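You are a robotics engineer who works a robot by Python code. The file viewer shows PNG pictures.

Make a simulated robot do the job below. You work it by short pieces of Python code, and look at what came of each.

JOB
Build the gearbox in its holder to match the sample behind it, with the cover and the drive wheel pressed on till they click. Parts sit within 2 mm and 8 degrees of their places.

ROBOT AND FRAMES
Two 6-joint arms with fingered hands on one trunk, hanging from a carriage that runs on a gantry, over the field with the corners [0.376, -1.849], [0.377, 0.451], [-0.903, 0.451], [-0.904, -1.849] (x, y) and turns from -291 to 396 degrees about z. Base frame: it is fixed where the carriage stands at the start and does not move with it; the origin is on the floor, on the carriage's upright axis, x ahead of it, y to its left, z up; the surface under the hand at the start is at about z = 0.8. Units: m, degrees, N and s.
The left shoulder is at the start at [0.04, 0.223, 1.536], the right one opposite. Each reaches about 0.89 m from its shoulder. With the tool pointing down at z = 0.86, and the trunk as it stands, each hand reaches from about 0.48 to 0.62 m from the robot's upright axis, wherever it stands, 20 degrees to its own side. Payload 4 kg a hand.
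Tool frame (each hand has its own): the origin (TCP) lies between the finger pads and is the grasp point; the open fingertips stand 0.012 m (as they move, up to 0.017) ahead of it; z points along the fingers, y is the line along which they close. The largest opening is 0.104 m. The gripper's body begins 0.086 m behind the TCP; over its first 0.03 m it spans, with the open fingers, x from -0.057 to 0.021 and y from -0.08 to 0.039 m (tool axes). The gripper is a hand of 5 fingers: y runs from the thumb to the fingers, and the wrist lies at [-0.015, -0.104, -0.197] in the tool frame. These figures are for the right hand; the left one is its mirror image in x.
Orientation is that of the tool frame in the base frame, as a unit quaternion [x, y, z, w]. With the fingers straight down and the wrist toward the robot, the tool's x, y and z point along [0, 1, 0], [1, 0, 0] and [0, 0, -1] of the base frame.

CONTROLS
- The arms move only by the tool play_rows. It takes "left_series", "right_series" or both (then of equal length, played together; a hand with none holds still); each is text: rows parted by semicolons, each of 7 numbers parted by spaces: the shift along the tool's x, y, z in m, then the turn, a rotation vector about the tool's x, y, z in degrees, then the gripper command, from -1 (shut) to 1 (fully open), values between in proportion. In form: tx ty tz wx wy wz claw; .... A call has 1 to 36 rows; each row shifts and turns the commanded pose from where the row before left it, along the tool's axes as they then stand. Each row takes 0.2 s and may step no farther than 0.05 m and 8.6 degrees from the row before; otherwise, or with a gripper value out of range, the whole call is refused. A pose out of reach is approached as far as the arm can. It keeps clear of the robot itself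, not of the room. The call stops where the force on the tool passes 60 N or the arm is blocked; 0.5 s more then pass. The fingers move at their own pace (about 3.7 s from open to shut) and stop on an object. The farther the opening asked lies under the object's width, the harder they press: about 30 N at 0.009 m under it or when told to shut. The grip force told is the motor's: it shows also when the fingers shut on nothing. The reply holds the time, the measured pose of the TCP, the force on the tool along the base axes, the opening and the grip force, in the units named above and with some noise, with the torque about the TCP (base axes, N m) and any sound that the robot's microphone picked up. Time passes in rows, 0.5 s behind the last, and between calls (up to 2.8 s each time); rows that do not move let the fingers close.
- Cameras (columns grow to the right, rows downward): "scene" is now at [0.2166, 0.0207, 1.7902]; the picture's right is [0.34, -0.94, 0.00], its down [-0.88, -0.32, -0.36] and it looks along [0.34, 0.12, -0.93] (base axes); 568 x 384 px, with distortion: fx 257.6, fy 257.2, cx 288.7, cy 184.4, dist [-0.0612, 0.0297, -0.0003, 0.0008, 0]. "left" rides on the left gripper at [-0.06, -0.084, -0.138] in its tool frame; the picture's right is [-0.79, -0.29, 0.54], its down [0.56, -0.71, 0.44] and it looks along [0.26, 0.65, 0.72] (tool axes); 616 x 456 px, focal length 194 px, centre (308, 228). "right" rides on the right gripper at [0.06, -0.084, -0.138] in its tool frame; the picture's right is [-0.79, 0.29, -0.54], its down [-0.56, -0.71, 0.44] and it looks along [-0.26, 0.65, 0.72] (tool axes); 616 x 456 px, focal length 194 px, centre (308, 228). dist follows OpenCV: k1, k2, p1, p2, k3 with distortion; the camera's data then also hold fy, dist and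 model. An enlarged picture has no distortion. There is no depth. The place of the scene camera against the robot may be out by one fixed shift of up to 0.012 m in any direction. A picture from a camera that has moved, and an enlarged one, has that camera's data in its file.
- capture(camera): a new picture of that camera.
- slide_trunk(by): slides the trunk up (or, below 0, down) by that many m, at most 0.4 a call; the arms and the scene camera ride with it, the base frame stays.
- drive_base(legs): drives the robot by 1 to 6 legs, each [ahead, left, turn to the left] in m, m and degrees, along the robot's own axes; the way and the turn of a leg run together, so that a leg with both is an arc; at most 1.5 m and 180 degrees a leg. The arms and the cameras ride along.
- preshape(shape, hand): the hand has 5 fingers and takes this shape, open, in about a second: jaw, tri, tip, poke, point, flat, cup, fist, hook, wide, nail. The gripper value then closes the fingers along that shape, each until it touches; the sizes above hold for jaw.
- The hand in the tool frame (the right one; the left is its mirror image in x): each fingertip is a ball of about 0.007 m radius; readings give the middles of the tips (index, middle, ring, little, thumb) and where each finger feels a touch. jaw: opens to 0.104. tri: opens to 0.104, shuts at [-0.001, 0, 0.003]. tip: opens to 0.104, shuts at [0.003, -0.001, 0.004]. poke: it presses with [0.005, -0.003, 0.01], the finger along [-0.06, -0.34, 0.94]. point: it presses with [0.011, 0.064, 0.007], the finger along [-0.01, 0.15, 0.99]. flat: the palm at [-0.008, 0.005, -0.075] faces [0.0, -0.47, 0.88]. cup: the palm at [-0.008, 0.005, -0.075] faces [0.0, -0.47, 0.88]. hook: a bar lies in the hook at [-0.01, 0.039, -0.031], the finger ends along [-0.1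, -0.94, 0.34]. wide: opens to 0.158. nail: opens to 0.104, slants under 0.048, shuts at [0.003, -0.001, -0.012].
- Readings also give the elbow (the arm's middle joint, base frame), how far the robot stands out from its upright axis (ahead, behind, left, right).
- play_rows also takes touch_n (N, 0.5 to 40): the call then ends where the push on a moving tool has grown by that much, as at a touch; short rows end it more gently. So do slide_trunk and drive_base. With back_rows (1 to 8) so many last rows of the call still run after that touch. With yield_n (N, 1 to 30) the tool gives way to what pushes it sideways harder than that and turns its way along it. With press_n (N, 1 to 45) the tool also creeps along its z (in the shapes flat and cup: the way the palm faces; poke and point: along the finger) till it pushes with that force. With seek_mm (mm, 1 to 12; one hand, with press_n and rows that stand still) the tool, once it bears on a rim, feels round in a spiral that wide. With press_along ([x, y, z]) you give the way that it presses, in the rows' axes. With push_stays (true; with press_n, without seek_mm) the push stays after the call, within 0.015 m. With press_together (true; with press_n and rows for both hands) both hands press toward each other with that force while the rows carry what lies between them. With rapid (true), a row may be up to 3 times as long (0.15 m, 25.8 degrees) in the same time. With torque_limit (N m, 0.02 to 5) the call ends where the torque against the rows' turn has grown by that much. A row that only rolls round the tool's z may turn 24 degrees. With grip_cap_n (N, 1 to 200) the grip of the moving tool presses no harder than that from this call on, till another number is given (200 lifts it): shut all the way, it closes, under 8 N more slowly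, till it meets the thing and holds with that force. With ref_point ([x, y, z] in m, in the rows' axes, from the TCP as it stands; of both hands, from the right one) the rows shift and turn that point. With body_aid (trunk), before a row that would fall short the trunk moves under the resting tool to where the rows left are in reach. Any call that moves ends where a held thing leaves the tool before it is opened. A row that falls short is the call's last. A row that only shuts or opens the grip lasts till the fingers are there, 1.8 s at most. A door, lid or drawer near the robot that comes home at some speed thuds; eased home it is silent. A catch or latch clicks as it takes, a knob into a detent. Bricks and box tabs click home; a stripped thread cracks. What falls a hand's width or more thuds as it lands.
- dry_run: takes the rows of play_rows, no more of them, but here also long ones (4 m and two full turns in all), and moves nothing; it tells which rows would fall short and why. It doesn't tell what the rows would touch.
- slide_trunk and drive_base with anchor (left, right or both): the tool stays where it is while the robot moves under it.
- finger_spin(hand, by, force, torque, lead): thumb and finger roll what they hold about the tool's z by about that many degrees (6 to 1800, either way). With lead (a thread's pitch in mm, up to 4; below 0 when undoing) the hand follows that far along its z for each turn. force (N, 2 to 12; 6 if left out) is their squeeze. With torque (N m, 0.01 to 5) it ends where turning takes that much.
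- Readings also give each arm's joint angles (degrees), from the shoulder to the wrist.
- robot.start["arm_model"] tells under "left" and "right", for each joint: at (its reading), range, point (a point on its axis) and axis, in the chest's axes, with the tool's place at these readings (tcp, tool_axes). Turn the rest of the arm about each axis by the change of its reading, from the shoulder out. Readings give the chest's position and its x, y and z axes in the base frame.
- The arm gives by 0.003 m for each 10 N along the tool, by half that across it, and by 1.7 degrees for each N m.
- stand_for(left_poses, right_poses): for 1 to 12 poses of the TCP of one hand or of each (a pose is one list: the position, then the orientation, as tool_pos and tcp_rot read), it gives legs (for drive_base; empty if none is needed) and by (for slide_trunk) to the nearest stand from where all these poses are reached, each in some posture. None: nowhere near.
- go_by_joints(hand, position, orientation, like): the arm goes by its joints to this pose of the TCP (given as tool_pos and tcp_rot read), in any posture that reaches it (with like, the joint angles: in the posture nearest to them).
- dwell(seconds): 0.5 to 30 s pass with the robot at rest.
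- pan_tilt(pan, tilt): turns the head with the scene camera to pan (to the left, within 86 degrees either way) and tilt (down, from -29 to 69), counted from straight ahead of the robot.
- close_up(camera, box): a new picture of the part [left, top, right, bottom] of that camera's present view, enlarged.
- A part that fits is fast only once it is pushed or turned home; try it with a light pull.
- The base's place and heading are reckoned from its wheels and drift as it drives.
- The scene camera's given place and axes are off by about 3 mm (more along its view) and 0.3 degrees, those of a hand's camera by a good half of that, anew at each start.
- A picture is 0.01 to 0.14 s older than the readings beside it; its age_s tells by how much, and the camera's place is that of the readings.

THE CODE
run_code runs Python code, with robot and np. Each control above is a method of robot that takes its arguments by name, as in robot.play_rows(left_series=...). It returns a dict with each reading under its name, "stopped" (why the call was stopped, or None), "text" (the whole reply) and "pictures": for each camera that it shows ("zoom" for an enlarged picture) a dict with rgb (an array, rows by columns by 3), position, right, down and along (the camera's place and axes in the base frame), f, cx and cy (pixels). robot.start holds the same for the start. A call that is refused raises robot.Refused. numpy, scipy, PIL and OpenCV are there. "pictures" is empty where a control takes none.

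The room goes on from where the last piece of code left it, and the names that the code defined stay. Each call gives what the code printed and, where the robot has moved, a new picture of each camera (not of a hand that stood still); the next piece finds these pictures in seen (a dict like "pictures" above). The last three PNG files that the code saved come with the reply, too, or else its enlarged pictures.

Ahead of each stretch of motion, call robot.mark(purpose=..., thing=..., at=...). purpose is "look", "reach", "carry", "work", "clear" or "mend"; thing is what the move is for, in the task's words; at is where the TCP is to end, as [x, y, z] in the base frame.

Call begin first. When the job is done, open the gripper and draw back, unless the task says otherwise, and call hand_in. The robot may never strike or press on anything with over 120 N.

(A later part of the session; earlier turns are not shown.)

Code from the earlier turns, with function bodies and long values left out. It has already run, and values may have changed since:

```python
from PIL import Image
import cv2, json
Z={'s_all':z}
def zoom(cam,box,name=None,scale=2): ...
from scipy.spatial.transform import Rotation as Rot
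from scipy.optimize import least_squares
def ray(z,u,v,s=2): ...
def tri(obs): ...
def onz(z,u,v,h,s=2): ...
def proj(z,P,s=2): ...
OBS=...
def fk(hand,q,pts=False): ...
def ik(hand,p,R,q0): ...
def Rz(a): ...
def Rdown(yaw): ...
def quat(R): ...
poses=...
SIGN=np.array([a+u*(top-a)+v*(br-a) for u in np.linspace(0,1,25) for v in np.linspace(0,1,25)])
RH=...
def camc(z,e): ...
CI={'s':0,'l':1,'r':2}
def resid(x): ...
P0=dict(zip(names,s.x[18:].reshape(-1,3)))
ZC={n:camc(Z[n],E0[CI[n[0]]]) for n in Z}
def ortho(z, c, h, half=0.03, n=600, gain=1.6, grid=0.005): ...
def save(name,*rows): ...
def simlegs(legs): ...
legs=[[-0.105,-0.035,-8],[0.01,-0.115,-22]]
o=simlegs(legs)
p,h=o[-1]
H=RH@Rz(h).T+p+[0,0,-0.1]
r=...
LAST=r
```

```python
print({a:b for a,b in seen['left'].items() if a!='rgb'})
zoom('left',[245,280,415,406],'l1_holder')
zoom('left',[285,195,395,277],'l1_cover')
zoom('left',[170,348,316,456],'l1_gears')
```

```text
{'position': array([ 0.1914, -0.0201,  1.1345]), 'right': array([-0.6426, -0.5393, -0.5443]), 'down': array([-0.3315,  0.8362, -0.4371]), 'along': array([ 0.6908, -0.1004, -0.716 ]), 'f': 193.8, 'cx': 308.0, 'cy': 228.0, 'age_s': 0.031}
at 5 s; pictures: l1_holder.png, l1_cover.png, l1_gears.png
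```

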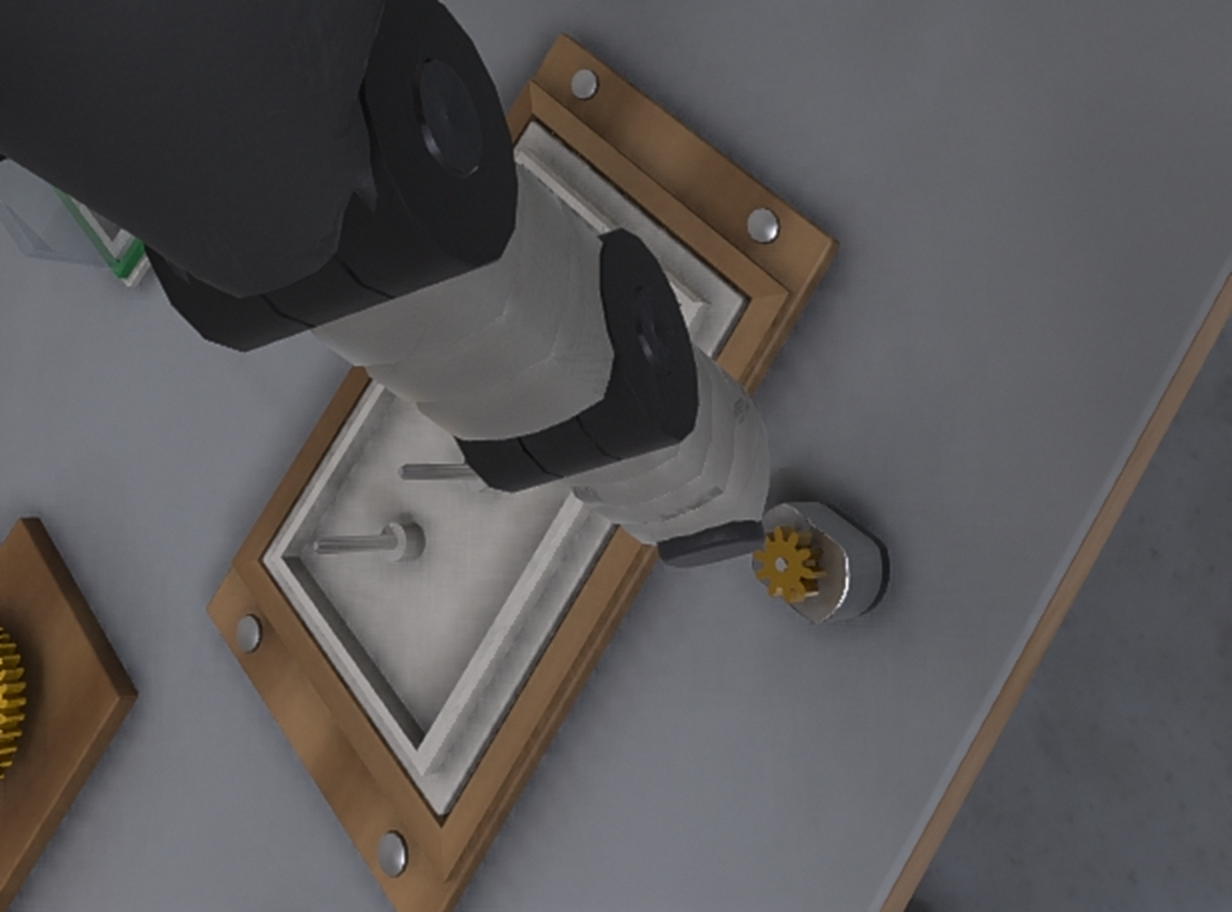

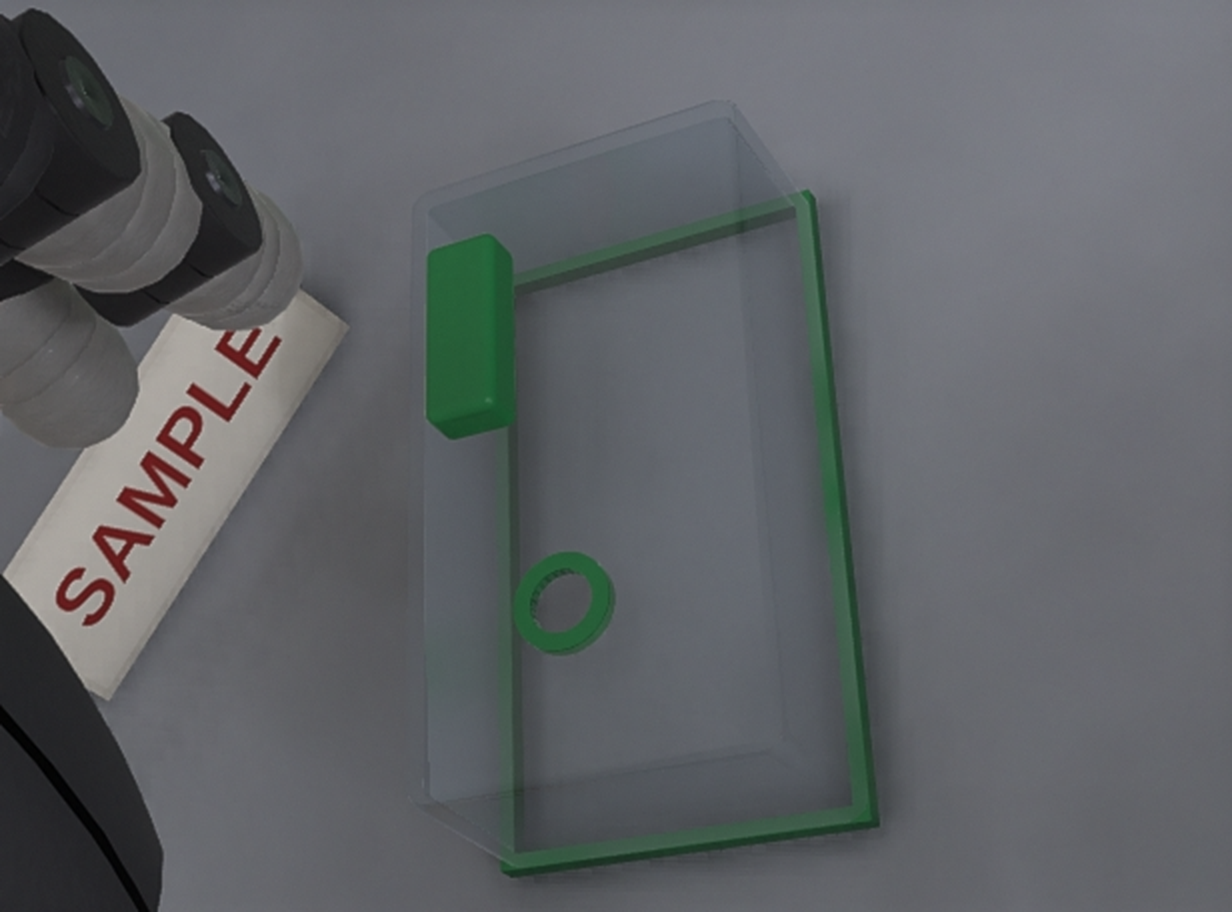

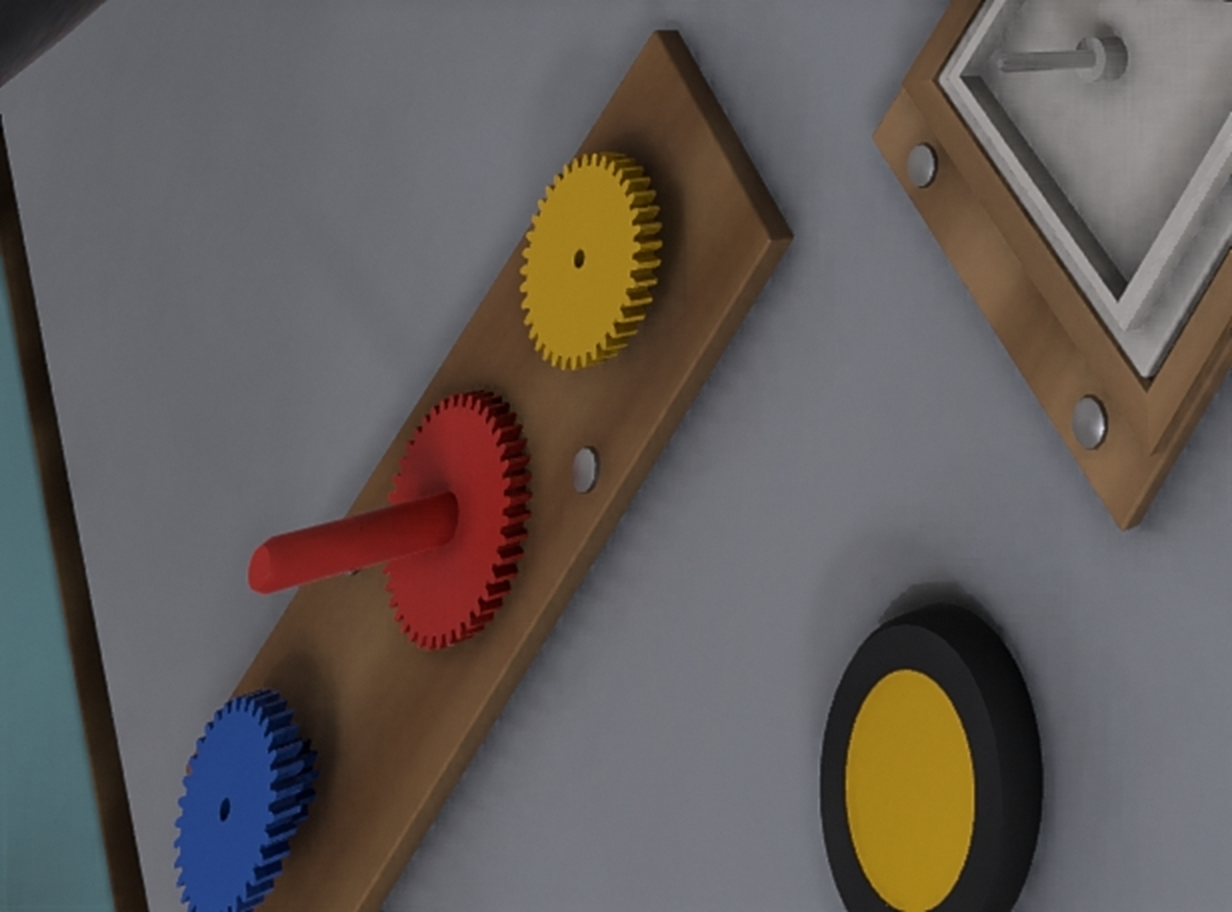

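```python
print({a:b for a,b in seen['right'].items() if a in('position','right','down','along')})
print({a:b for a,b in seen['scene'].items() if a in('position','right','down','along')})
def add(view,**pts):
    for k,(u,v) in pts.items():
        OBS[k]=[o for o in OBS.get(k,[]) if o[0]!=view]+[(view,u,v)]
add('l1_holder',scr_fr=(584,84),scr_nr=(762,225),scr_fl=(247,633),scr_nl=(392,853),pinR=(317,546),pinY=(403,473),motor=(780,565),wall_i_nl=(418,749),base_nl=(441,815),base_nr=(748,300),base_fl=(263,559),base_fr=(535,122))
add('l1_cover',ring=(561,600),cov_nl=(880,827),cov_fl=(507,877))
add('l1_gears',gY=(579,259),gB=(225,809),gRtop=(260,568),gs2=(584,469),wheel=(910,791))
def Rc(z): return np.c_[z['right'],z['down'],z['along']]
def Rn(z): return Rot.from_matrix(Rc(z)).as_matrix()
def setpose(z,p,R):
    z=dict(z);z['position']=p;z['right'],z['down'],z['along']=R.T;return z
def vkey(n): return n.split('_')[0]
def campose(z,em,ev=None,odo=None):
    R=Rn(z);p=z['position']+R@em[:3];R=R@Rot.from_rotvec(em[3:]).as_matrix()
    if ev is not None: p=p+ev[:3];R=Rot.from_rotvec(ev[3:]).as_matrix()@R
    if odo is not None:
        Q=Rz(np.degrees(odo[2]));p=Q@p+[odo[0],odo[1],0];R=Q@R
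    return p,R
LEVEL=[['scr_fl','scr_nl','scr_fr','scr_nr'],['gs1','gs2'],['cov_nl','cov_fl','sign_bl'],['base_nl','base_nr','base_fl','base_fr'],['pinR','pinY','pinB']]
P=dict(P0)
def BA(verbose=True):
    global P,EM,EV,ODO,ZC
    names=[k for k in OBS if len(set(vkey(o[0]) for o in OBS[k]))>1]
    used=sorted(set(o[0] for k in names for o in OBS[k]));views=sorted(set(map(vkey,used)));nv=len(views)
    rep={v:Z[[n for n in used if vkey(n)==v][0]] for v in views}
    X0=np.array([P[k] if k in P else tri(OBS[k])[0] for k in names])
    tab={n:(np.array([i for i,k in enumerate(names) for o in OBS[k] if o[0]==n]),np.array([o[1:] for k in names for o in OBS[k] if o[0]==n],float)) for n in used}
    def un(x): return x[:18].reshape(3,6),x[18:21],dict(zip(views,x[21:21+6*nv].reshape(-1,6))),x[21+6*nv:].reshape(-1,3)
    def f(x):
        em,odo,ev,X=un(x);r=[]
        ps={v:campose(rep[v],em[CI[v[0]]],ev[v],odo if len(v)==1 else None) for v in views}
        for n in used: r.append(((proj(setpose(Z[n],*ps[vkey(n)]),X[tab[n][0]])-tab[n][1])/1.3).ravel())
        r+=[em[0,:3]/0.008,em[0,3:]/np.radians(.3),em[1:,:3].ravel()/0.0017,em[1:,3:].ravel()/np.radians(.17),odo/[.004,.004,.008]]
        for v in views: r+=[ev[v][:3]/0.0005,ev[v][3:]/np.radians(.1)]
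        for g in LEVEL:
            zz=np.array([X[names.index(k)][2] for k in g]);r.append((zz-zz.mean())/0.0002)
        return np.concatenate(r)
    s=least_squares(f,np.r_[np.zeros(21+6*nv),X0.ravel()],loss='soft_l1',x_scale=1e-3,max_nfev=60)
    EM,ODO,EV,X=un(s.x);P.update(dict(zip(names,X)))
    ZC={n:setpose(Z[n],*campose(Z[n],EM[CI[n[0]]],EV.get(vkey(n)),ODO if len(vkey(n))==1 else None)) for n in Z}
    print('mount',EM[:,:3]*1000,np.degrees(EM[:,3:]),'odo',ODO,'rms',np.sqrt(np.mean(s.fun**2)))
    for v in views: print(v,np.round(EV[v][:3]*1000,2),np.round(np.degrees(EV[v][3:]),2))
    for k in names:
        e=[np.linalg.norm(proj(ZC[n],P[k])-[u,v]) for n,u,v in OBS[k]]
        if verbose and k[0]!='S' or max(e)>4: print(k,P[k],np.round(e))
BA()
```

```text
{'position': array([ 0.3385, -0.3724,  1.0395]), 'right': array([-0.1434, -0.8276,  0.5427]), 'down': array([-0.8903, -0.1317, -0.4361]), 'along': array([ 0.4323, -0.5456, -0.7179])}
{'position': array([ 0.0613, -0.2299,  1.6907]), 'right': array([-0.1723, -0.985 ,  0.    ]), 'down': array([-0.9181,  0.1606, -0.3624]), 'along': array([ 0.3569, -0.0624, -0.932 ])}
mount [[-1.938   0.0165  8.1386]
 [-0.5287  0.0673 -2.2846]
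 [-0.1861  0.0594  1.6636]] [[ 0.0728 -0.1574  0.3966]
 [-0.0229 -0.1085 -0.1035]
 [-0.0778  0.0373  0.0375]] odo [-0.0002 -0.0006  0.0012] rms 0.5479413667162883
l [-0.07 -0.   -0.03] [0.05 0.   0.05]
l1 [0.   0.01 0.14] [-0.05 -0.   -0.  ]
r [ 0.06 -0.02 -0.09] [-0.01  0.01 -0.03]
s [ 0.01  0.01 -0.02] [ 0.03  0.   -0.02]
scr_fl [0.3789 0.181  0.8095] [1. 0. 0.]
scr_nl [0.3211 0.1807 0.8094] [0. 1. 1.]
scr_fr [0.3791 0.0255 0.8095] [0. 0. 0.]
scr_nr [0.3213 0.0255 0.8095] [1. 0. 0.]
pinR [0.3528 0.1331 0.8488] [2. 0. 1.]
pinY [0.3447 0.1085 0.8488] [1. 2. 1.]
pinB [0.3548 0.0865 0.8488] [2. 1.]
gB [0.4294 0.3764 0.8275] [1. 1. 0.]
gY [0.4295 0.2488 0.8255] [1. 0. 0.]
gRtop [0.4295 0.3128 0.8598] [2. 2. 0.]
gs1 [0.4504 0.3446 0.8115] [0. 0.]
gs2 [0.4088 0.2806 0.8115] [0. 0. 0.]
motor [0.2749 0.0692 0.8363] [1. 0. 1.]
wheel [0.313  0.2422 0.8144] [2. 0. 1.]
ring [ 0.3886 -0.0493  0.8428] [0. 0. 0.]
sign_bl [0.4976 0.0105 0.8031] [1. 2. 2.]
sign_tl [0.5095 0.0105 0.8365] [1. 1. 3.]
pock_o_fr [0.3628 0.0553 0.8238] [1. 1.]
pock_o_nr [0.3363 0.0556 0.8245] [1. 0.]
pock_o_nl [0.3363 0.077  0.8232] [1. 1.]
wall_i_nl [0.3237 0.1571 0.819 ] [1. 0. 0.]
wall_i_nr [0.3238 0.0487 0.8182] [0. 0.]
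base_nl [0.315  0.1656 0.8114] [1. 1. 2.]
base_nr [0.3152 0.0403 0.8113] [1. 1. 2.]
base_fl [0.3845 0.1658 0.8114] [1. 1. 1.]
base_fr [0.3847 0.0403 0.8114] [3. 1. 2.]
cov_nl [ 0.3411 -0.0462  0.8031] [1. 0. 1.]
cov_fl [ 0.3939 -0.0063  0.8031] [1. 1. 3.]
at 5 s; pictures: none, as the robot has not moved
```

```python
from scipy.interpolate import PchipInterpolator
CMD={'p':np.array([0.2944,-0.0103,0.996]),'R':Rdown(-30),'g':1.0}
LOG=[]
def G(w): return float(np.clip(2*w/0.104-1,-1,1))
def mkrows(ps,Rs,gs):
    p,R=CMD['p'],CMD['R'];rows=[]
    for p1,R1,g in zip(ps,Rs,gs):
        t=R.T@(p1-p);w=np.degrees(Rot.from_matrix(R.T@R1).as_rotvec())
        rows.append(' '.join(['%.6f'%x for x in t]+['%.4f'%x for x in w]+['%.4f'%g]));p,R=p1,R1
    return '; '.join(rows)
def path(wps,R1=None,n=10,g=None,blend=0.03,rspan=(0,1),ease=True):
    pts=np.array([CMD['p']]+[np.array(w,float) for w in wps]);R1=CMD['R'] if R1 is None else R1
    dense=[pts[0]]
    for i in range(1,len(pts)-1):
        a,b,c=pts[i-1],pts[i],pts[i+1];la,lc=np.linalg.norm(a-b),np.linalg.norm(c-b)
        A=b+(a-b)*min(blend/la,.5);C=b+(c-b)*min(blend/lc,.5)
        dense+=[(1-t)**2*A+2*t*(1-t)*b+t*t*C for t in np.linspace(0,1,15)]
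    dense=np.array(dense+[pts[-1]]);L=np.r_[0,np.cumsum(np.linalg.norm(np.diff(dense,axis=0),axis=1)+1e-12)]
    t=np.arange(1,n+1)/n;s=(0.75*(3*t*t-2*t**3)+0.25*t) if ease else t
    ps=np.stack([np.interp(s*L[-1],L,dense[:,k]) for k in range(3)],1)
    w=Rot.from_matrix(R1@CMD['R'].T).as_rotvec();sr=np.clip((s-rspan[0])/(rspan[1]-rspan[0]),0,1)
    Rs=[Rot.from_rotvec(w*x).as_matrix()@CMD['R'] for x in sr]
    g=CMD['g'] if g is None else g
    return list(ps),Rs,(list(g) if np.ndim(g) else [g]*n)
def hold(tr,n,g=None):
    ps,Rs,gs=tr;return ps+[ps[-1]]*n,Rs+[Rs[-1]]*n,gs+[gs[-1] if g is None else g]*n
def still(n,g=None): return [CMD['p']]*n,[CMD['R']]*n,[CMD['g'] if g is None else g]*n
def show(r):
    skip=('right_','trunk','robot x','stands','chest axes','head','left_elbow','left_shape')
    print('\n'.join(l for l in r['text'].split('\n') if not l.startswith(skip)))
    print('stopped:',r['stopped'],'| cmd',CMD['p'],'meas-cmd mm',np.round((np.array(r['left_tool_pos'])-CMD['p'])*1000,1),'deg',np.round(np.degrees(Rot.from_matrix(Rot.from_quat(r['left_tcp_rot']).as_matrix()@CMD['R'].T).as_rotvec()),2))
def play(tr,**kw):
    global LAST
    r=robot.play_rows(left_series=mkrows(*tr),**kw)
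    CMD.update(p=np.array(tr[0][-1]),R=tr[1][-1],g=tr[2][-1]);LAST=r;LOG.append((dict(CMD),{k:v for k,v in r.items() if k!='pictures'}));show(r);return r
def dry(tr): print(robot.dry_run(left_series=mkrows(*tr))['text'])
tgt=[0.2749,0.0692,0.858]
tr=path([[0.2749,0.0692,0.90],tgt],Rdown(6.8),13,G(0.034))
dry(tr)
robot.mark(purpose='reach',thing='motor',at=tgt)
r=play(tr)
```

```text
every row is in reach
left fingertips at the last pose, as now bent (base frame): [[0.334, 0.065, 0.855], [0.332, 0.086, 0.854], [0.264, 0.094, 0.909], [0.26, 0.11, 0.915], [0.216, 0.062, 0.856]]
time_s: 8.5
left_tool_pos: [0.2773, 0.0689, 0.8585]
left_tcp_rot: [0.664, 0.748, 0.001, 0.002]
left_force: [0.3, -0.1, -0.4]
left_torque: [0.0, 0.01, 0.03]
left_gripper_width: 0.035
left_gripper_force: 0.0
left_fingertips: [[-0.0087, 0.0237, 0.0042], [0.0107, 0.0248, 0.0037], [0.0254, -0.0073, -0.0548], [0.0423, -0.0106, -0.0618], [0.0003, -0.0253, 0.003]]
left_joint angles: [-36.9, 12.9, 0.0, 108.5, -22.2, -46.5, 59.0]
left joints allow a turn about the tool's z of: [180.0, -110.0]
chest position: [-0.1373, -0.1401, 1.4365]
stopped: None | cmd [0.2749 0.0692 0.858 ] meas-cmd mm [ 2.4 -0.3  0.5] deg [-0.07 -0.25  0.01]
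at 9 s; pictures: scene, left
```

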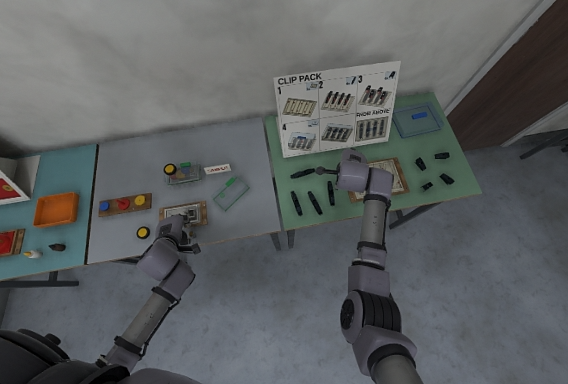

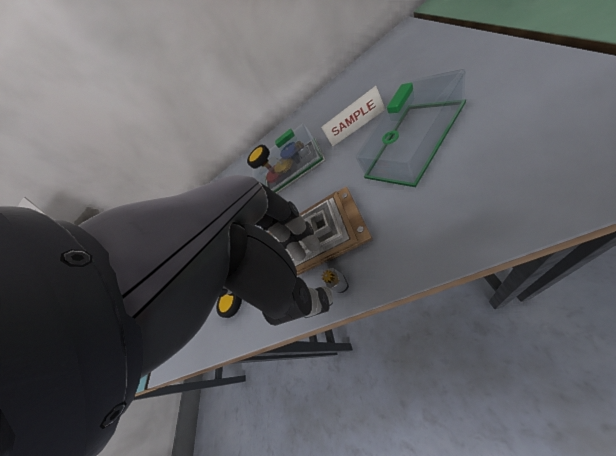

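```python
zoom('left',[262,215,402,319],'l2_motor')
zoom('left',[236,120,339,196],'l2_sample')
zoom('left',[320,62,494,191],'l2_cover')
```

```text
at 9 s; pictures: l2_motor.png, l2_sample.png, l2_cover.png
```

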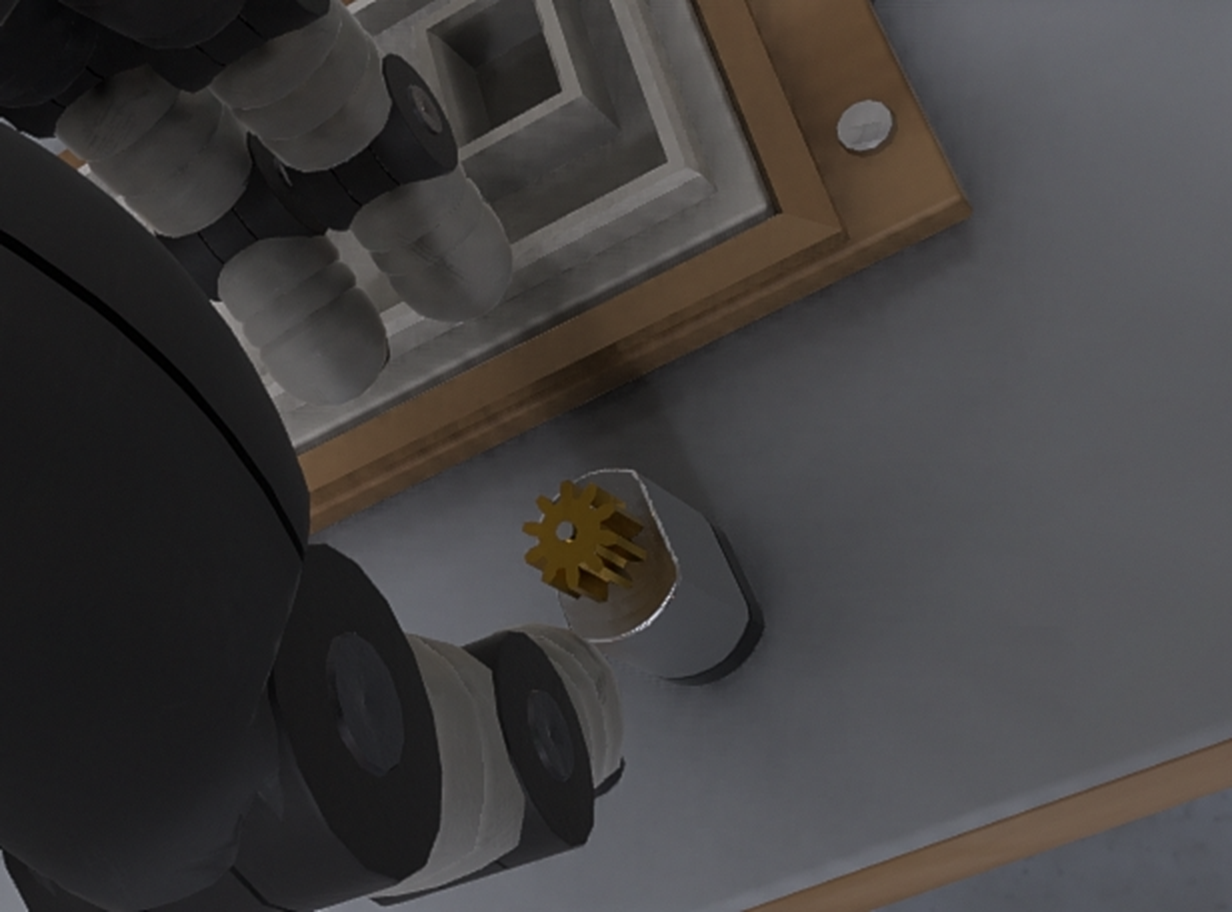

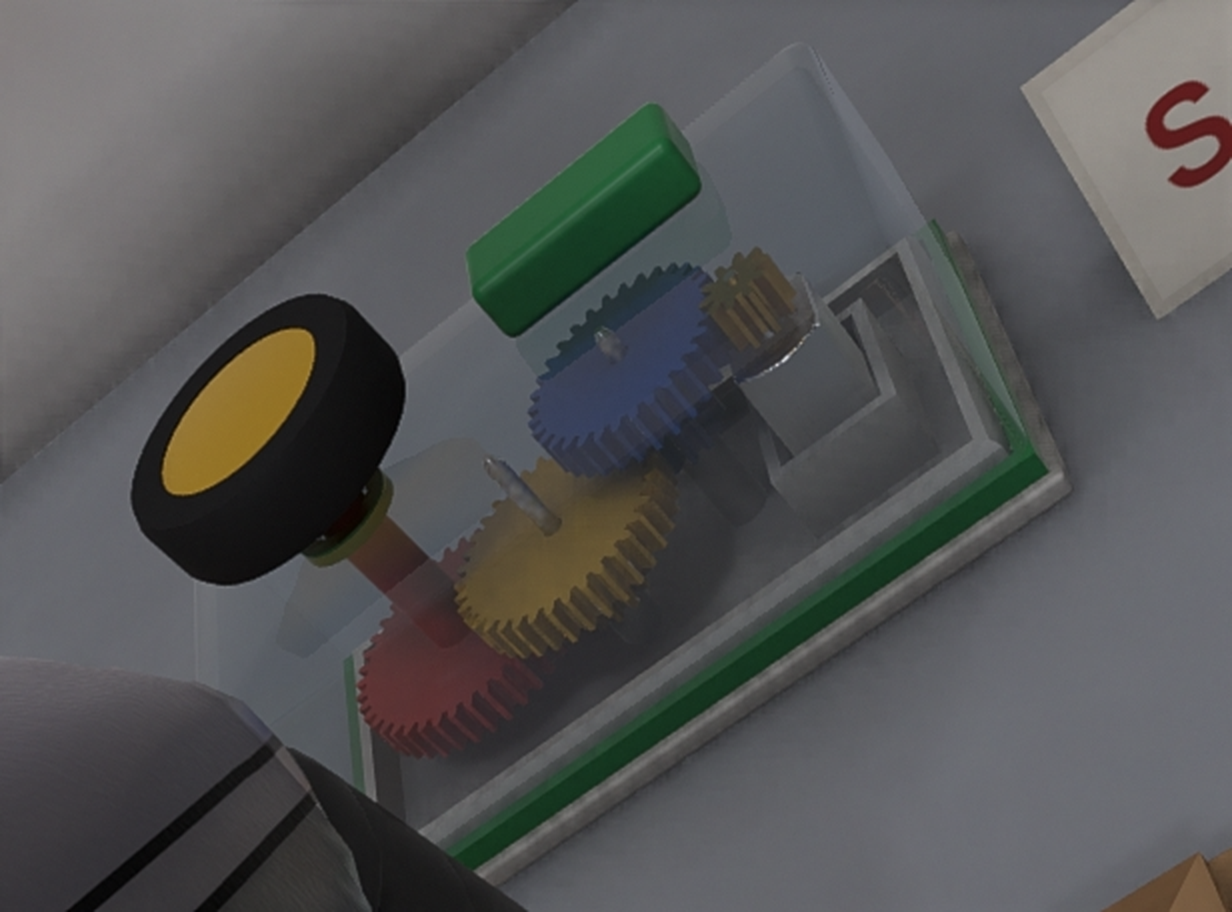

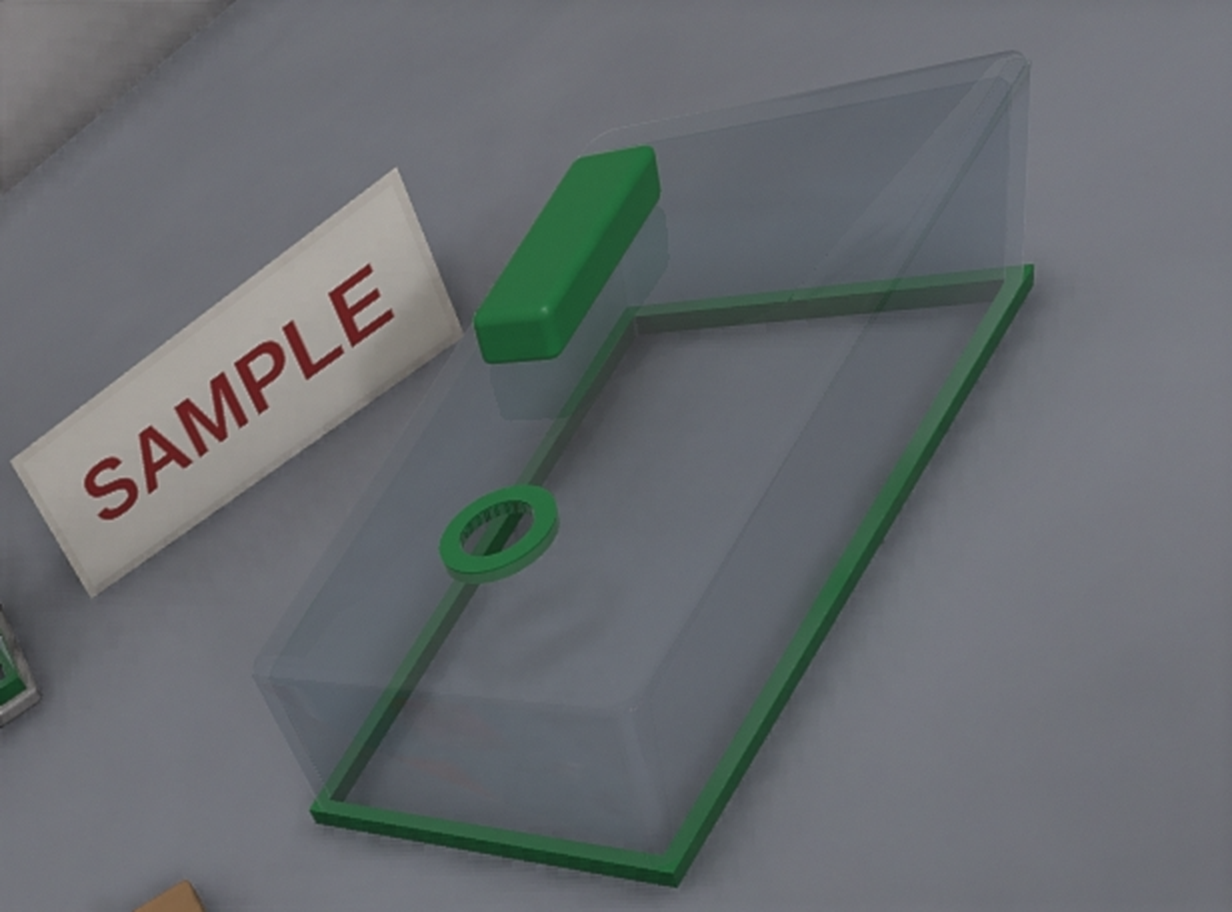

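```python
zoom('scene',[130,195,225,259],'s2_holder')
zoom('scene',[90,175,170,229],'s2_gears')
zoom('scene',[158,153,253,217],'s2_cover')
```

```text
at 9 s; pictures: s2_holder.png, s2_gears.png, s2_cover.png
```

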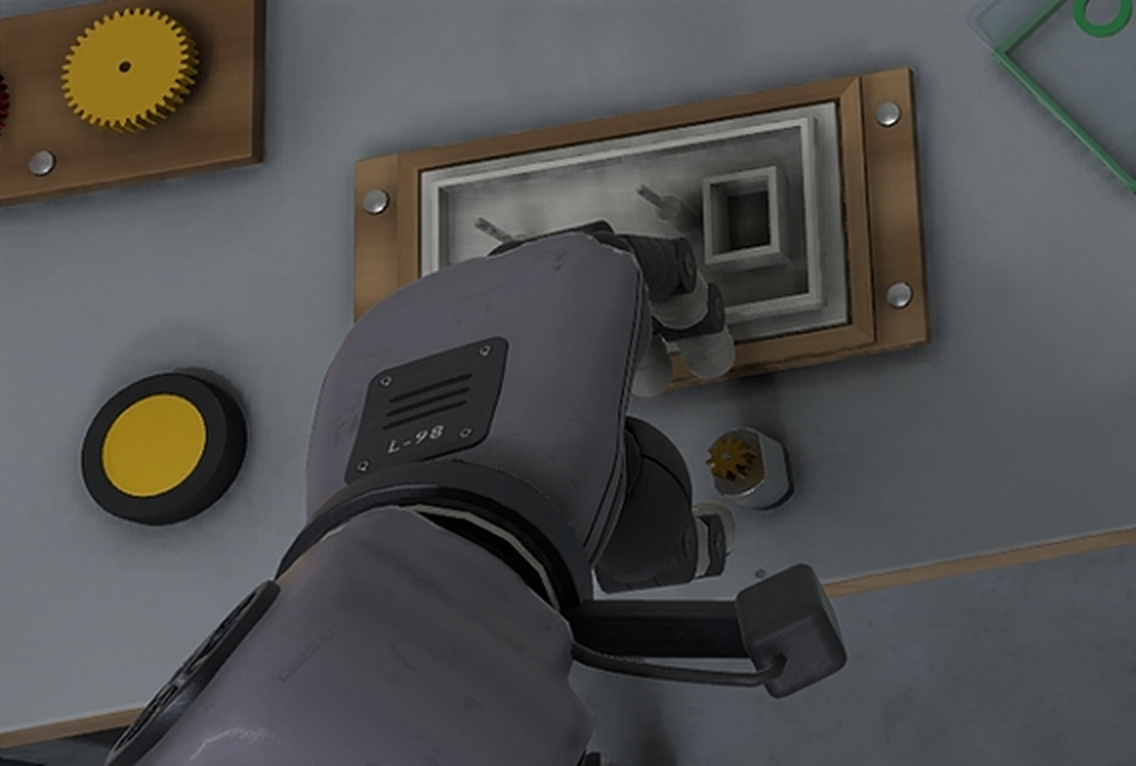

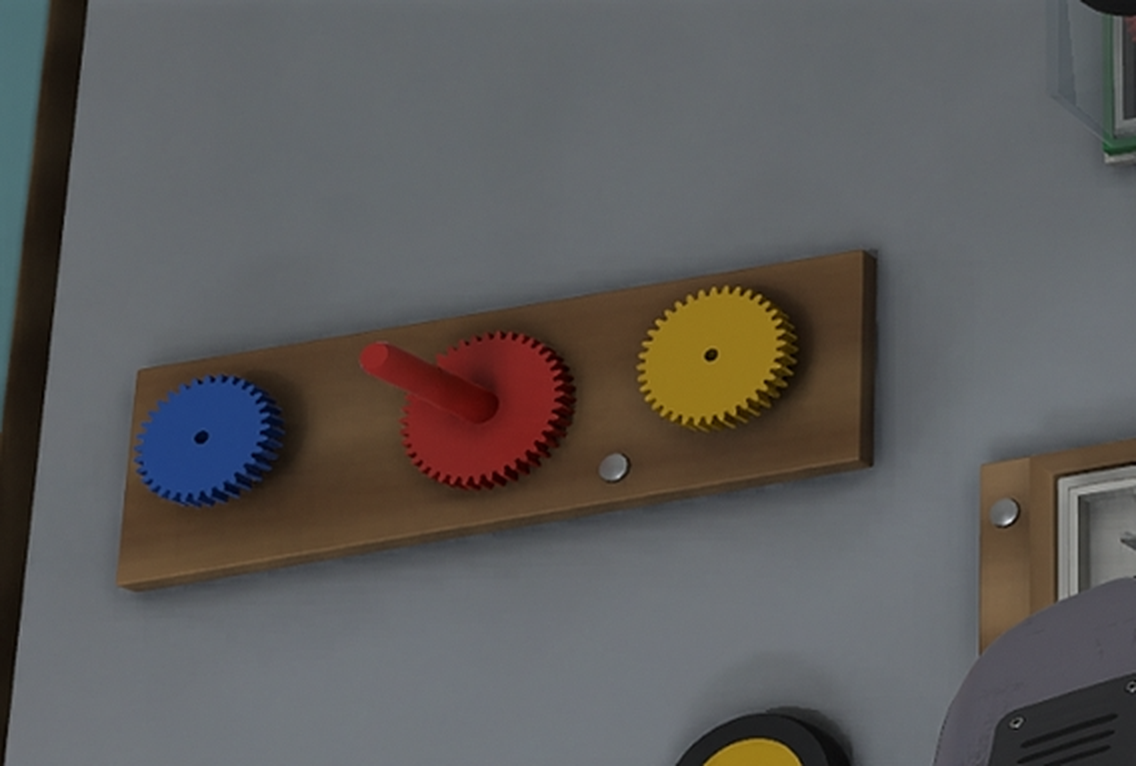

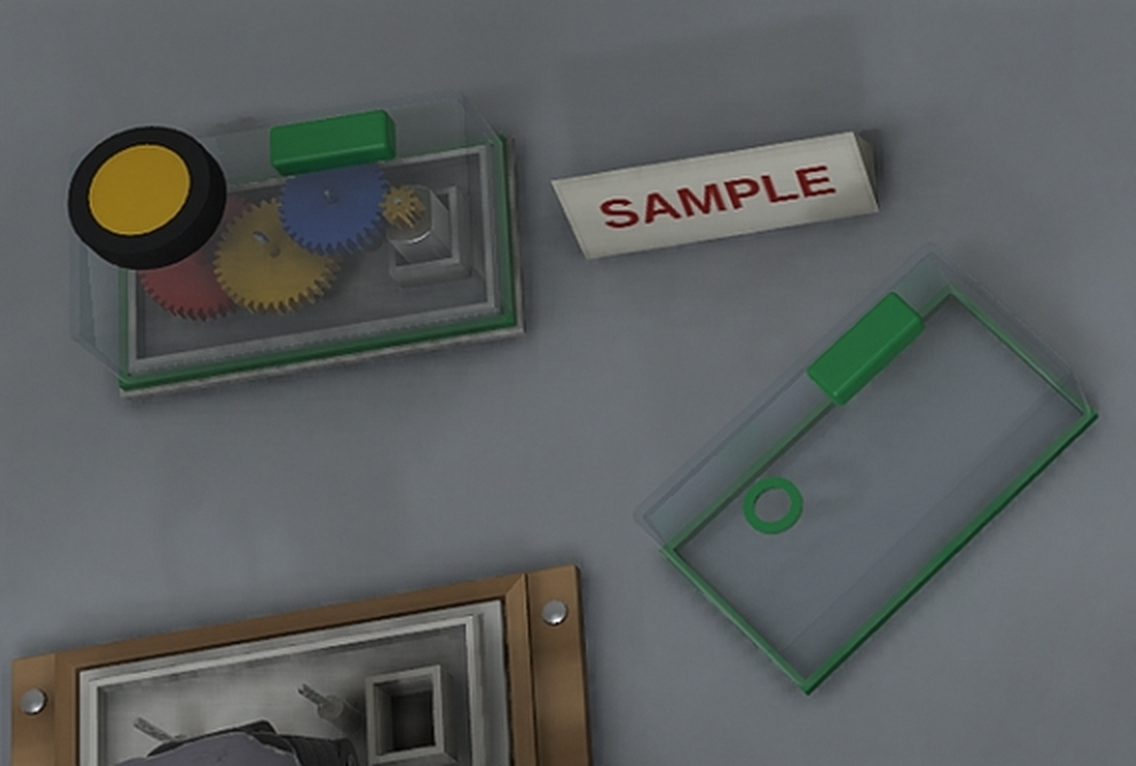

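```python
add('l2_motor',motor=(565,530),scr_nr=(864,126),base_nr=(772,211),wall_i_nr=(667,163),pock_o_nr=(582,95))
add('l2_sample',Swheel=(240,411),SpinY=(490,463),SpinB=(601,333),sign_tl=(1021,88),sign_bl=(1156,319),Swall_in_nr=(973,438))
add('l2_cover',ring=(498,528),cov_nl=(678,888),cov_fl=(316,822))
add('s2_holder',scr_fl=(375,201),scr_fr=(888,113),scr_nr=(898,294),pinR=(479,222),pinB=(642,188),motor=(727,457),wheel=(154,445),base_fr=(836,101),base_nr=(849,324),base_fl=(421,171),wall_i_nr=(808,292))
add('s2_gears',gY=(711,355),gB=(201,437),gRtop=(374,359),gs2=(613,467))
add('s2_cover',ring=(772,504),cov_nl=(808,695),Swheel=(139,190),sign_tl=(552,182),sign_bl=(586,259),SpinY=(257,234),SpinB=(327,193))
BA()
# camera -> tool transform as reported
def rel(z,r):
    R=Rot.from_quat(r['left_tcp_rot']).as_matrix();return R.T@(z['position']-r['left_tool_pos']),R.T@Rn(z)
for z,rr in((Z['l_holder'],robot.start),(Z['l2_motor'],LAST)):
    a,b=rel(z,rr);print(a,b.T.ravel())
```

```text
mount [[ 0.3468 -0.7141  8.2065]
 [-0.4295 -1.8156 -0.4496]
 [ 0.3267 -0.3042  4.4595]] [[ 0.1111 -0.151   0.3185]
 [-0.0377 -0.0933 -0.1191]
 [-0.1056  0.0605  0.0503]] odo [-0.0003 -0.0014  0.0016] rms 0.6631308299843179
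l [-0.18 -0.05 -0.08] [0.05 0.1  0.07]
l1 [-0.12 -0.25  0.08] [-0.07  0.03  0.03]
l2 [0.2  0.34 0.09] [ 0.03 -0.12 -0.05]
r [ 0.12 -0.04 -0.07] [-0.01  0.01 -0.04]
s [ 0.05  0.07 -0.16] [ 0.07  0.03 -0.04]
s2 [-0.07 -0.04  0.13] [-0.05 -0.01  0.02]
scr_fl [0.3806 0.1794 0.8079] [1. 0. 0. 0.]
scr_nl [0.3227 0.1791 0.8079] [0. 1. 1.]
scr_fr [0.3809 0.0236 0.8079] [0. 0. 0. 0.]
scr_nr [0.323  0.0235 0.808 ] [1. 0. 0. 0. 1.]
pinR [0.3546 0.1314 0.8471] [2. 0. 1. 1.]
pinY [0.3464 0.1067 0.8471] [1. 2. 0.]
pinB [0.3567 0.0846 0.847 ] [3. 1. 1.]
gB [0.431  0.3753 0.8258] [0. 0. 0. 0.]
gY [0.4312 0.2474 0.8239] [1. 0. 0. 0.]
gRtop [0.431  0.3115 0.8583] [3. 1. 0. 2.]
gs1 [0.452  0.3434 0.8099] [0. 0.]
gs2 [0.4104 0.2793 0.8099] [0. 0. 0. 1.]
motor [0.2766 0.0673 0.8348] [1. 0. 1. 1. 1.]
wheel [0.3145 0.2406 0.8129] [2. 0. 1. 2.]
ring [ 0.3907 -0.0514  0.8411] [1. 0. 0. 1. 0.]
Swall_in_nr [0.4854 0.0374 0.8117] [3. 6. 2.]
sign_bl [0.4996 0.0088 0.8013] [1. 1. 2. 1. 1.]
sign_tl [0.5116 0.0088 0.8348] [1. 0. 3. 0. 2.]
pock_o_fr [0.3646 0.0535 0.8222] [1. 1.]
pock_o_nr [0.3381 0.0537 0.8228] [1. 0. 0.]
pock_o_nl [0.3381 0.0751 0.8216] [1. 1.]
wall_i_nl [0.3253 0.1554 0.8175] [1. 1. 0.]
wall_i_nr [0.3254 0.0472 0.8177] [2. 1. 0. 1.]
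base_nl [0.3166 0.1639 0.8098] [1. 1. 2.]
base_nr [0.3168 0.0384 0.8097] [1. 2. 2. 1. 2.]
base_fl [0.3863 0.1642 0.8099] [1. 1. 1. 2.]
base_fr [0.3866 0.0385 0.8099] [2. 1. 2. 1.]
cov_nl [ 0.343  -0.0484  0.8012] [1. 1. 0. 1. 1.]
cov_fl [ 0.3959 -0.0083  0.8013] [1. 1. 3. 1.]
[-0.0607 -0.0857 -0.1381] [-0.789  -0.2893  0.5421  0.5591 -0.704   0.4379  0.2549  0.6486  0.7172]
[-0.061  -0.0854 -0.1381] [-0.7899 -0.2878  0.5414  0.5561 -0.7084  0.4347  0.2584  0.6445  0.7196]
at 9 s; pictures: none, as the robot has not moved
```

```python
CN=np.array([-0.0602,-0.0842,-0.138]);RN=Rot.from_matrix(np.array([[-0.7888,-0.288,0.543],[0.558,-0.7063,0.436],[0.258,0.647,0.718]]).T).as_matrix()
def camtool():
    return CN+RN@EM[1,:3],RN@Rot.from_rotvec(EM[1,3:]).as_matrix()
def toolpose(z):
    c,Rm=camtool();R=Rn(z)@Rm.T;return z['position']-R@c,R
def intool(z): return setpose(z,*camtool())
def big(z,s=2,gain=1.4): return np.clip(cv2.resize(z['rgb'],None,fx=s,fy=s,interpolation=cv2.INTER_LANCZOS4)*float(gain),0,255).astype('u1')
def dpoly(im,z,pts,col=(0,255,255),closed=True,s=2):
    uv=(proj(z,np.array(pts),s)-.5)*16;cv2.polylines(im,[np.round(uv).astype('i4')],closed,col,1,cv2.LINE_AA,4)
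def circ(c,r,ax=(0,0,1),n=72):
    ax=np.array(ax,float);ax/=np.linalg.norm(ax);a=np.cross(ax,[0,1,0.01]);a/=np.linalg.norm(a);b=np.cross(ax,a);t=np.linspace(0,2*np.pi,n,endpoint=False)
    return np.array(c)+r*(np.outer(np.cos(t),a)+np.outer(np.sin(t),b))
def dball(im,z,c,r,col=(0,255,255)): dpoly(im,z,circ(c,r,np.array(c)-z['position']),col)
def dev(R,Rr): return np.round(np.degrees(Rot.from_matrix(R@Rr.T).as_rotvec()),2)
tp,tR=toolpose(ZC['l2_motor']);print(tp,dev(tR,CMD['R']),'motor in tool',tR.T@(P['motor']-tp))
for n in('l2_motor','s2_holder'):
    im=big(ZC[n])
    for i in(0,1,4): dball(im,ZC[n],tp+tR@np.array(LAST['left_fingertips'][i]),0.007)
    Image.fromarray(im).save('ov_'+n+'.png')
```

```text
[0.2763 0.0683 0.8586] [-0.11 -0.23  0.07] motor in tool [-0.001   0.0001  0.0238]
at 9 s; pictures: ov_l2_motor.png, ov_s2_holder.png
```

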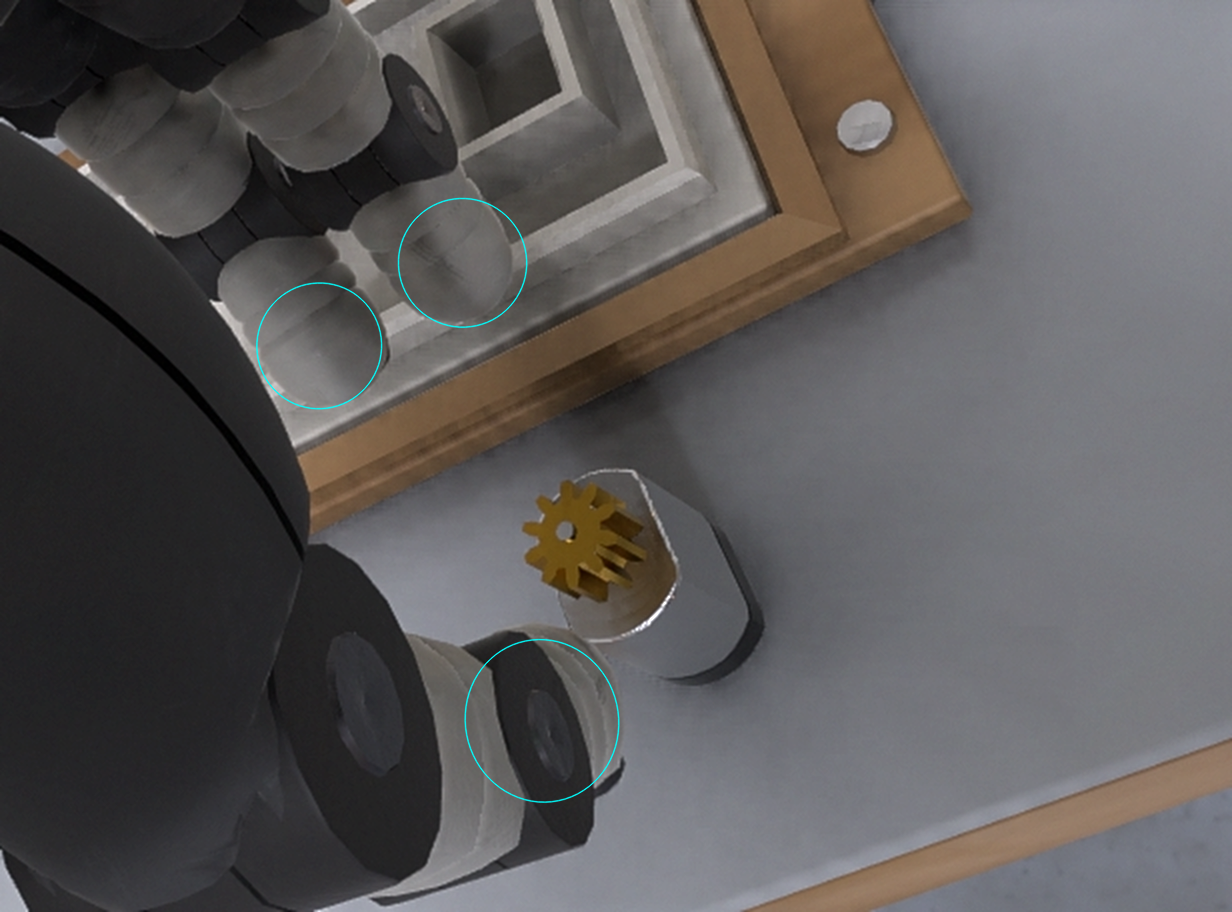

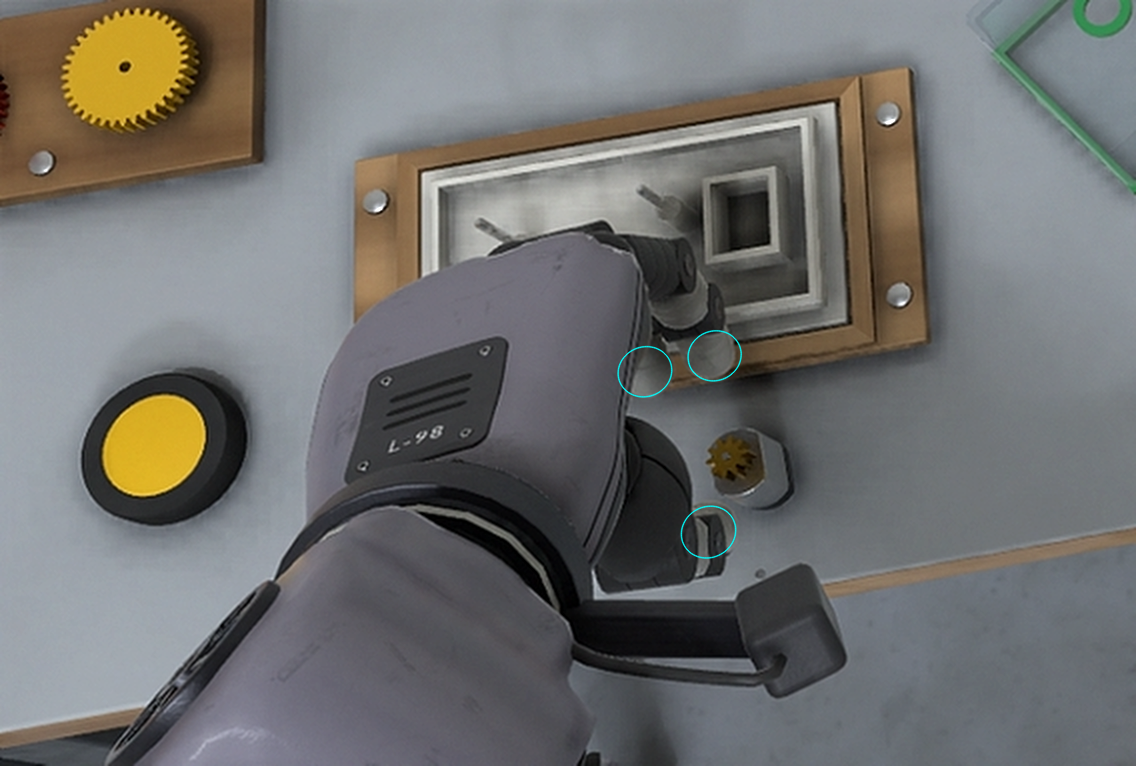

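```python
zoom('left',[280,185,383,261],'l2_pocket',scale=0.1)
ZC['l2_pocket']=setpose(Z['l2_pocket'],ZC['l2_motor']['position'],Rc(ZC['l2_motor']))
print({k:P[k] for k in P if k[0]=='S'})
pc=(0.3515,0.0642)
save('o1',[ortho(ZC[n],pc,0.8222,0.018,480,gain=1.8) for n in('s_holder','l_holder')],[ortho(ZC[n],pc,0.8222,0.018,480,gain=1.8) for n in('l2_pocket','s2_holder')])
save('o2',[ortho(ZC[n],P['motor'],0.8252,0.018,480,gain=1.8) for n in('s_holder','l_motor')],[ortho(ZC[n],P['motor'],0.8252,0.018,480,gain=1.8) for n in('l2_motor','l1_holder')])
```

```text
{'SpinY': array([0.5065, 0.097 , 0.8411]), 'SpinB': array([0.5163, 0.0751, 0.8413]), 'Smotor': array([0.5113, 0.0548, 0.8384]), 'Swheel': array([0.5141, 0.1214, 0.8658]), 'Sbase_nr': array([0.4772, 0.0292, 0.8043]), 'Swall_in_nr': array([0.4854, 0.0374, 0.8117]), 'SgY': array([0.5065, 0.0974, 0.8272]), 'SgB': array([0.5164, 0.0749, 0.837 ]), 'Spock_nr': array([0.498 , 0.0439, 0.8164]), 'Spock_nl': array([0.4978, 0.0656, 0.8158]), 'Swall_out_fr': array([0.5416, 0.0342, 0.8099])}
at 9 s; pictures: l2_pocket.png, o1.png, o2.png
```

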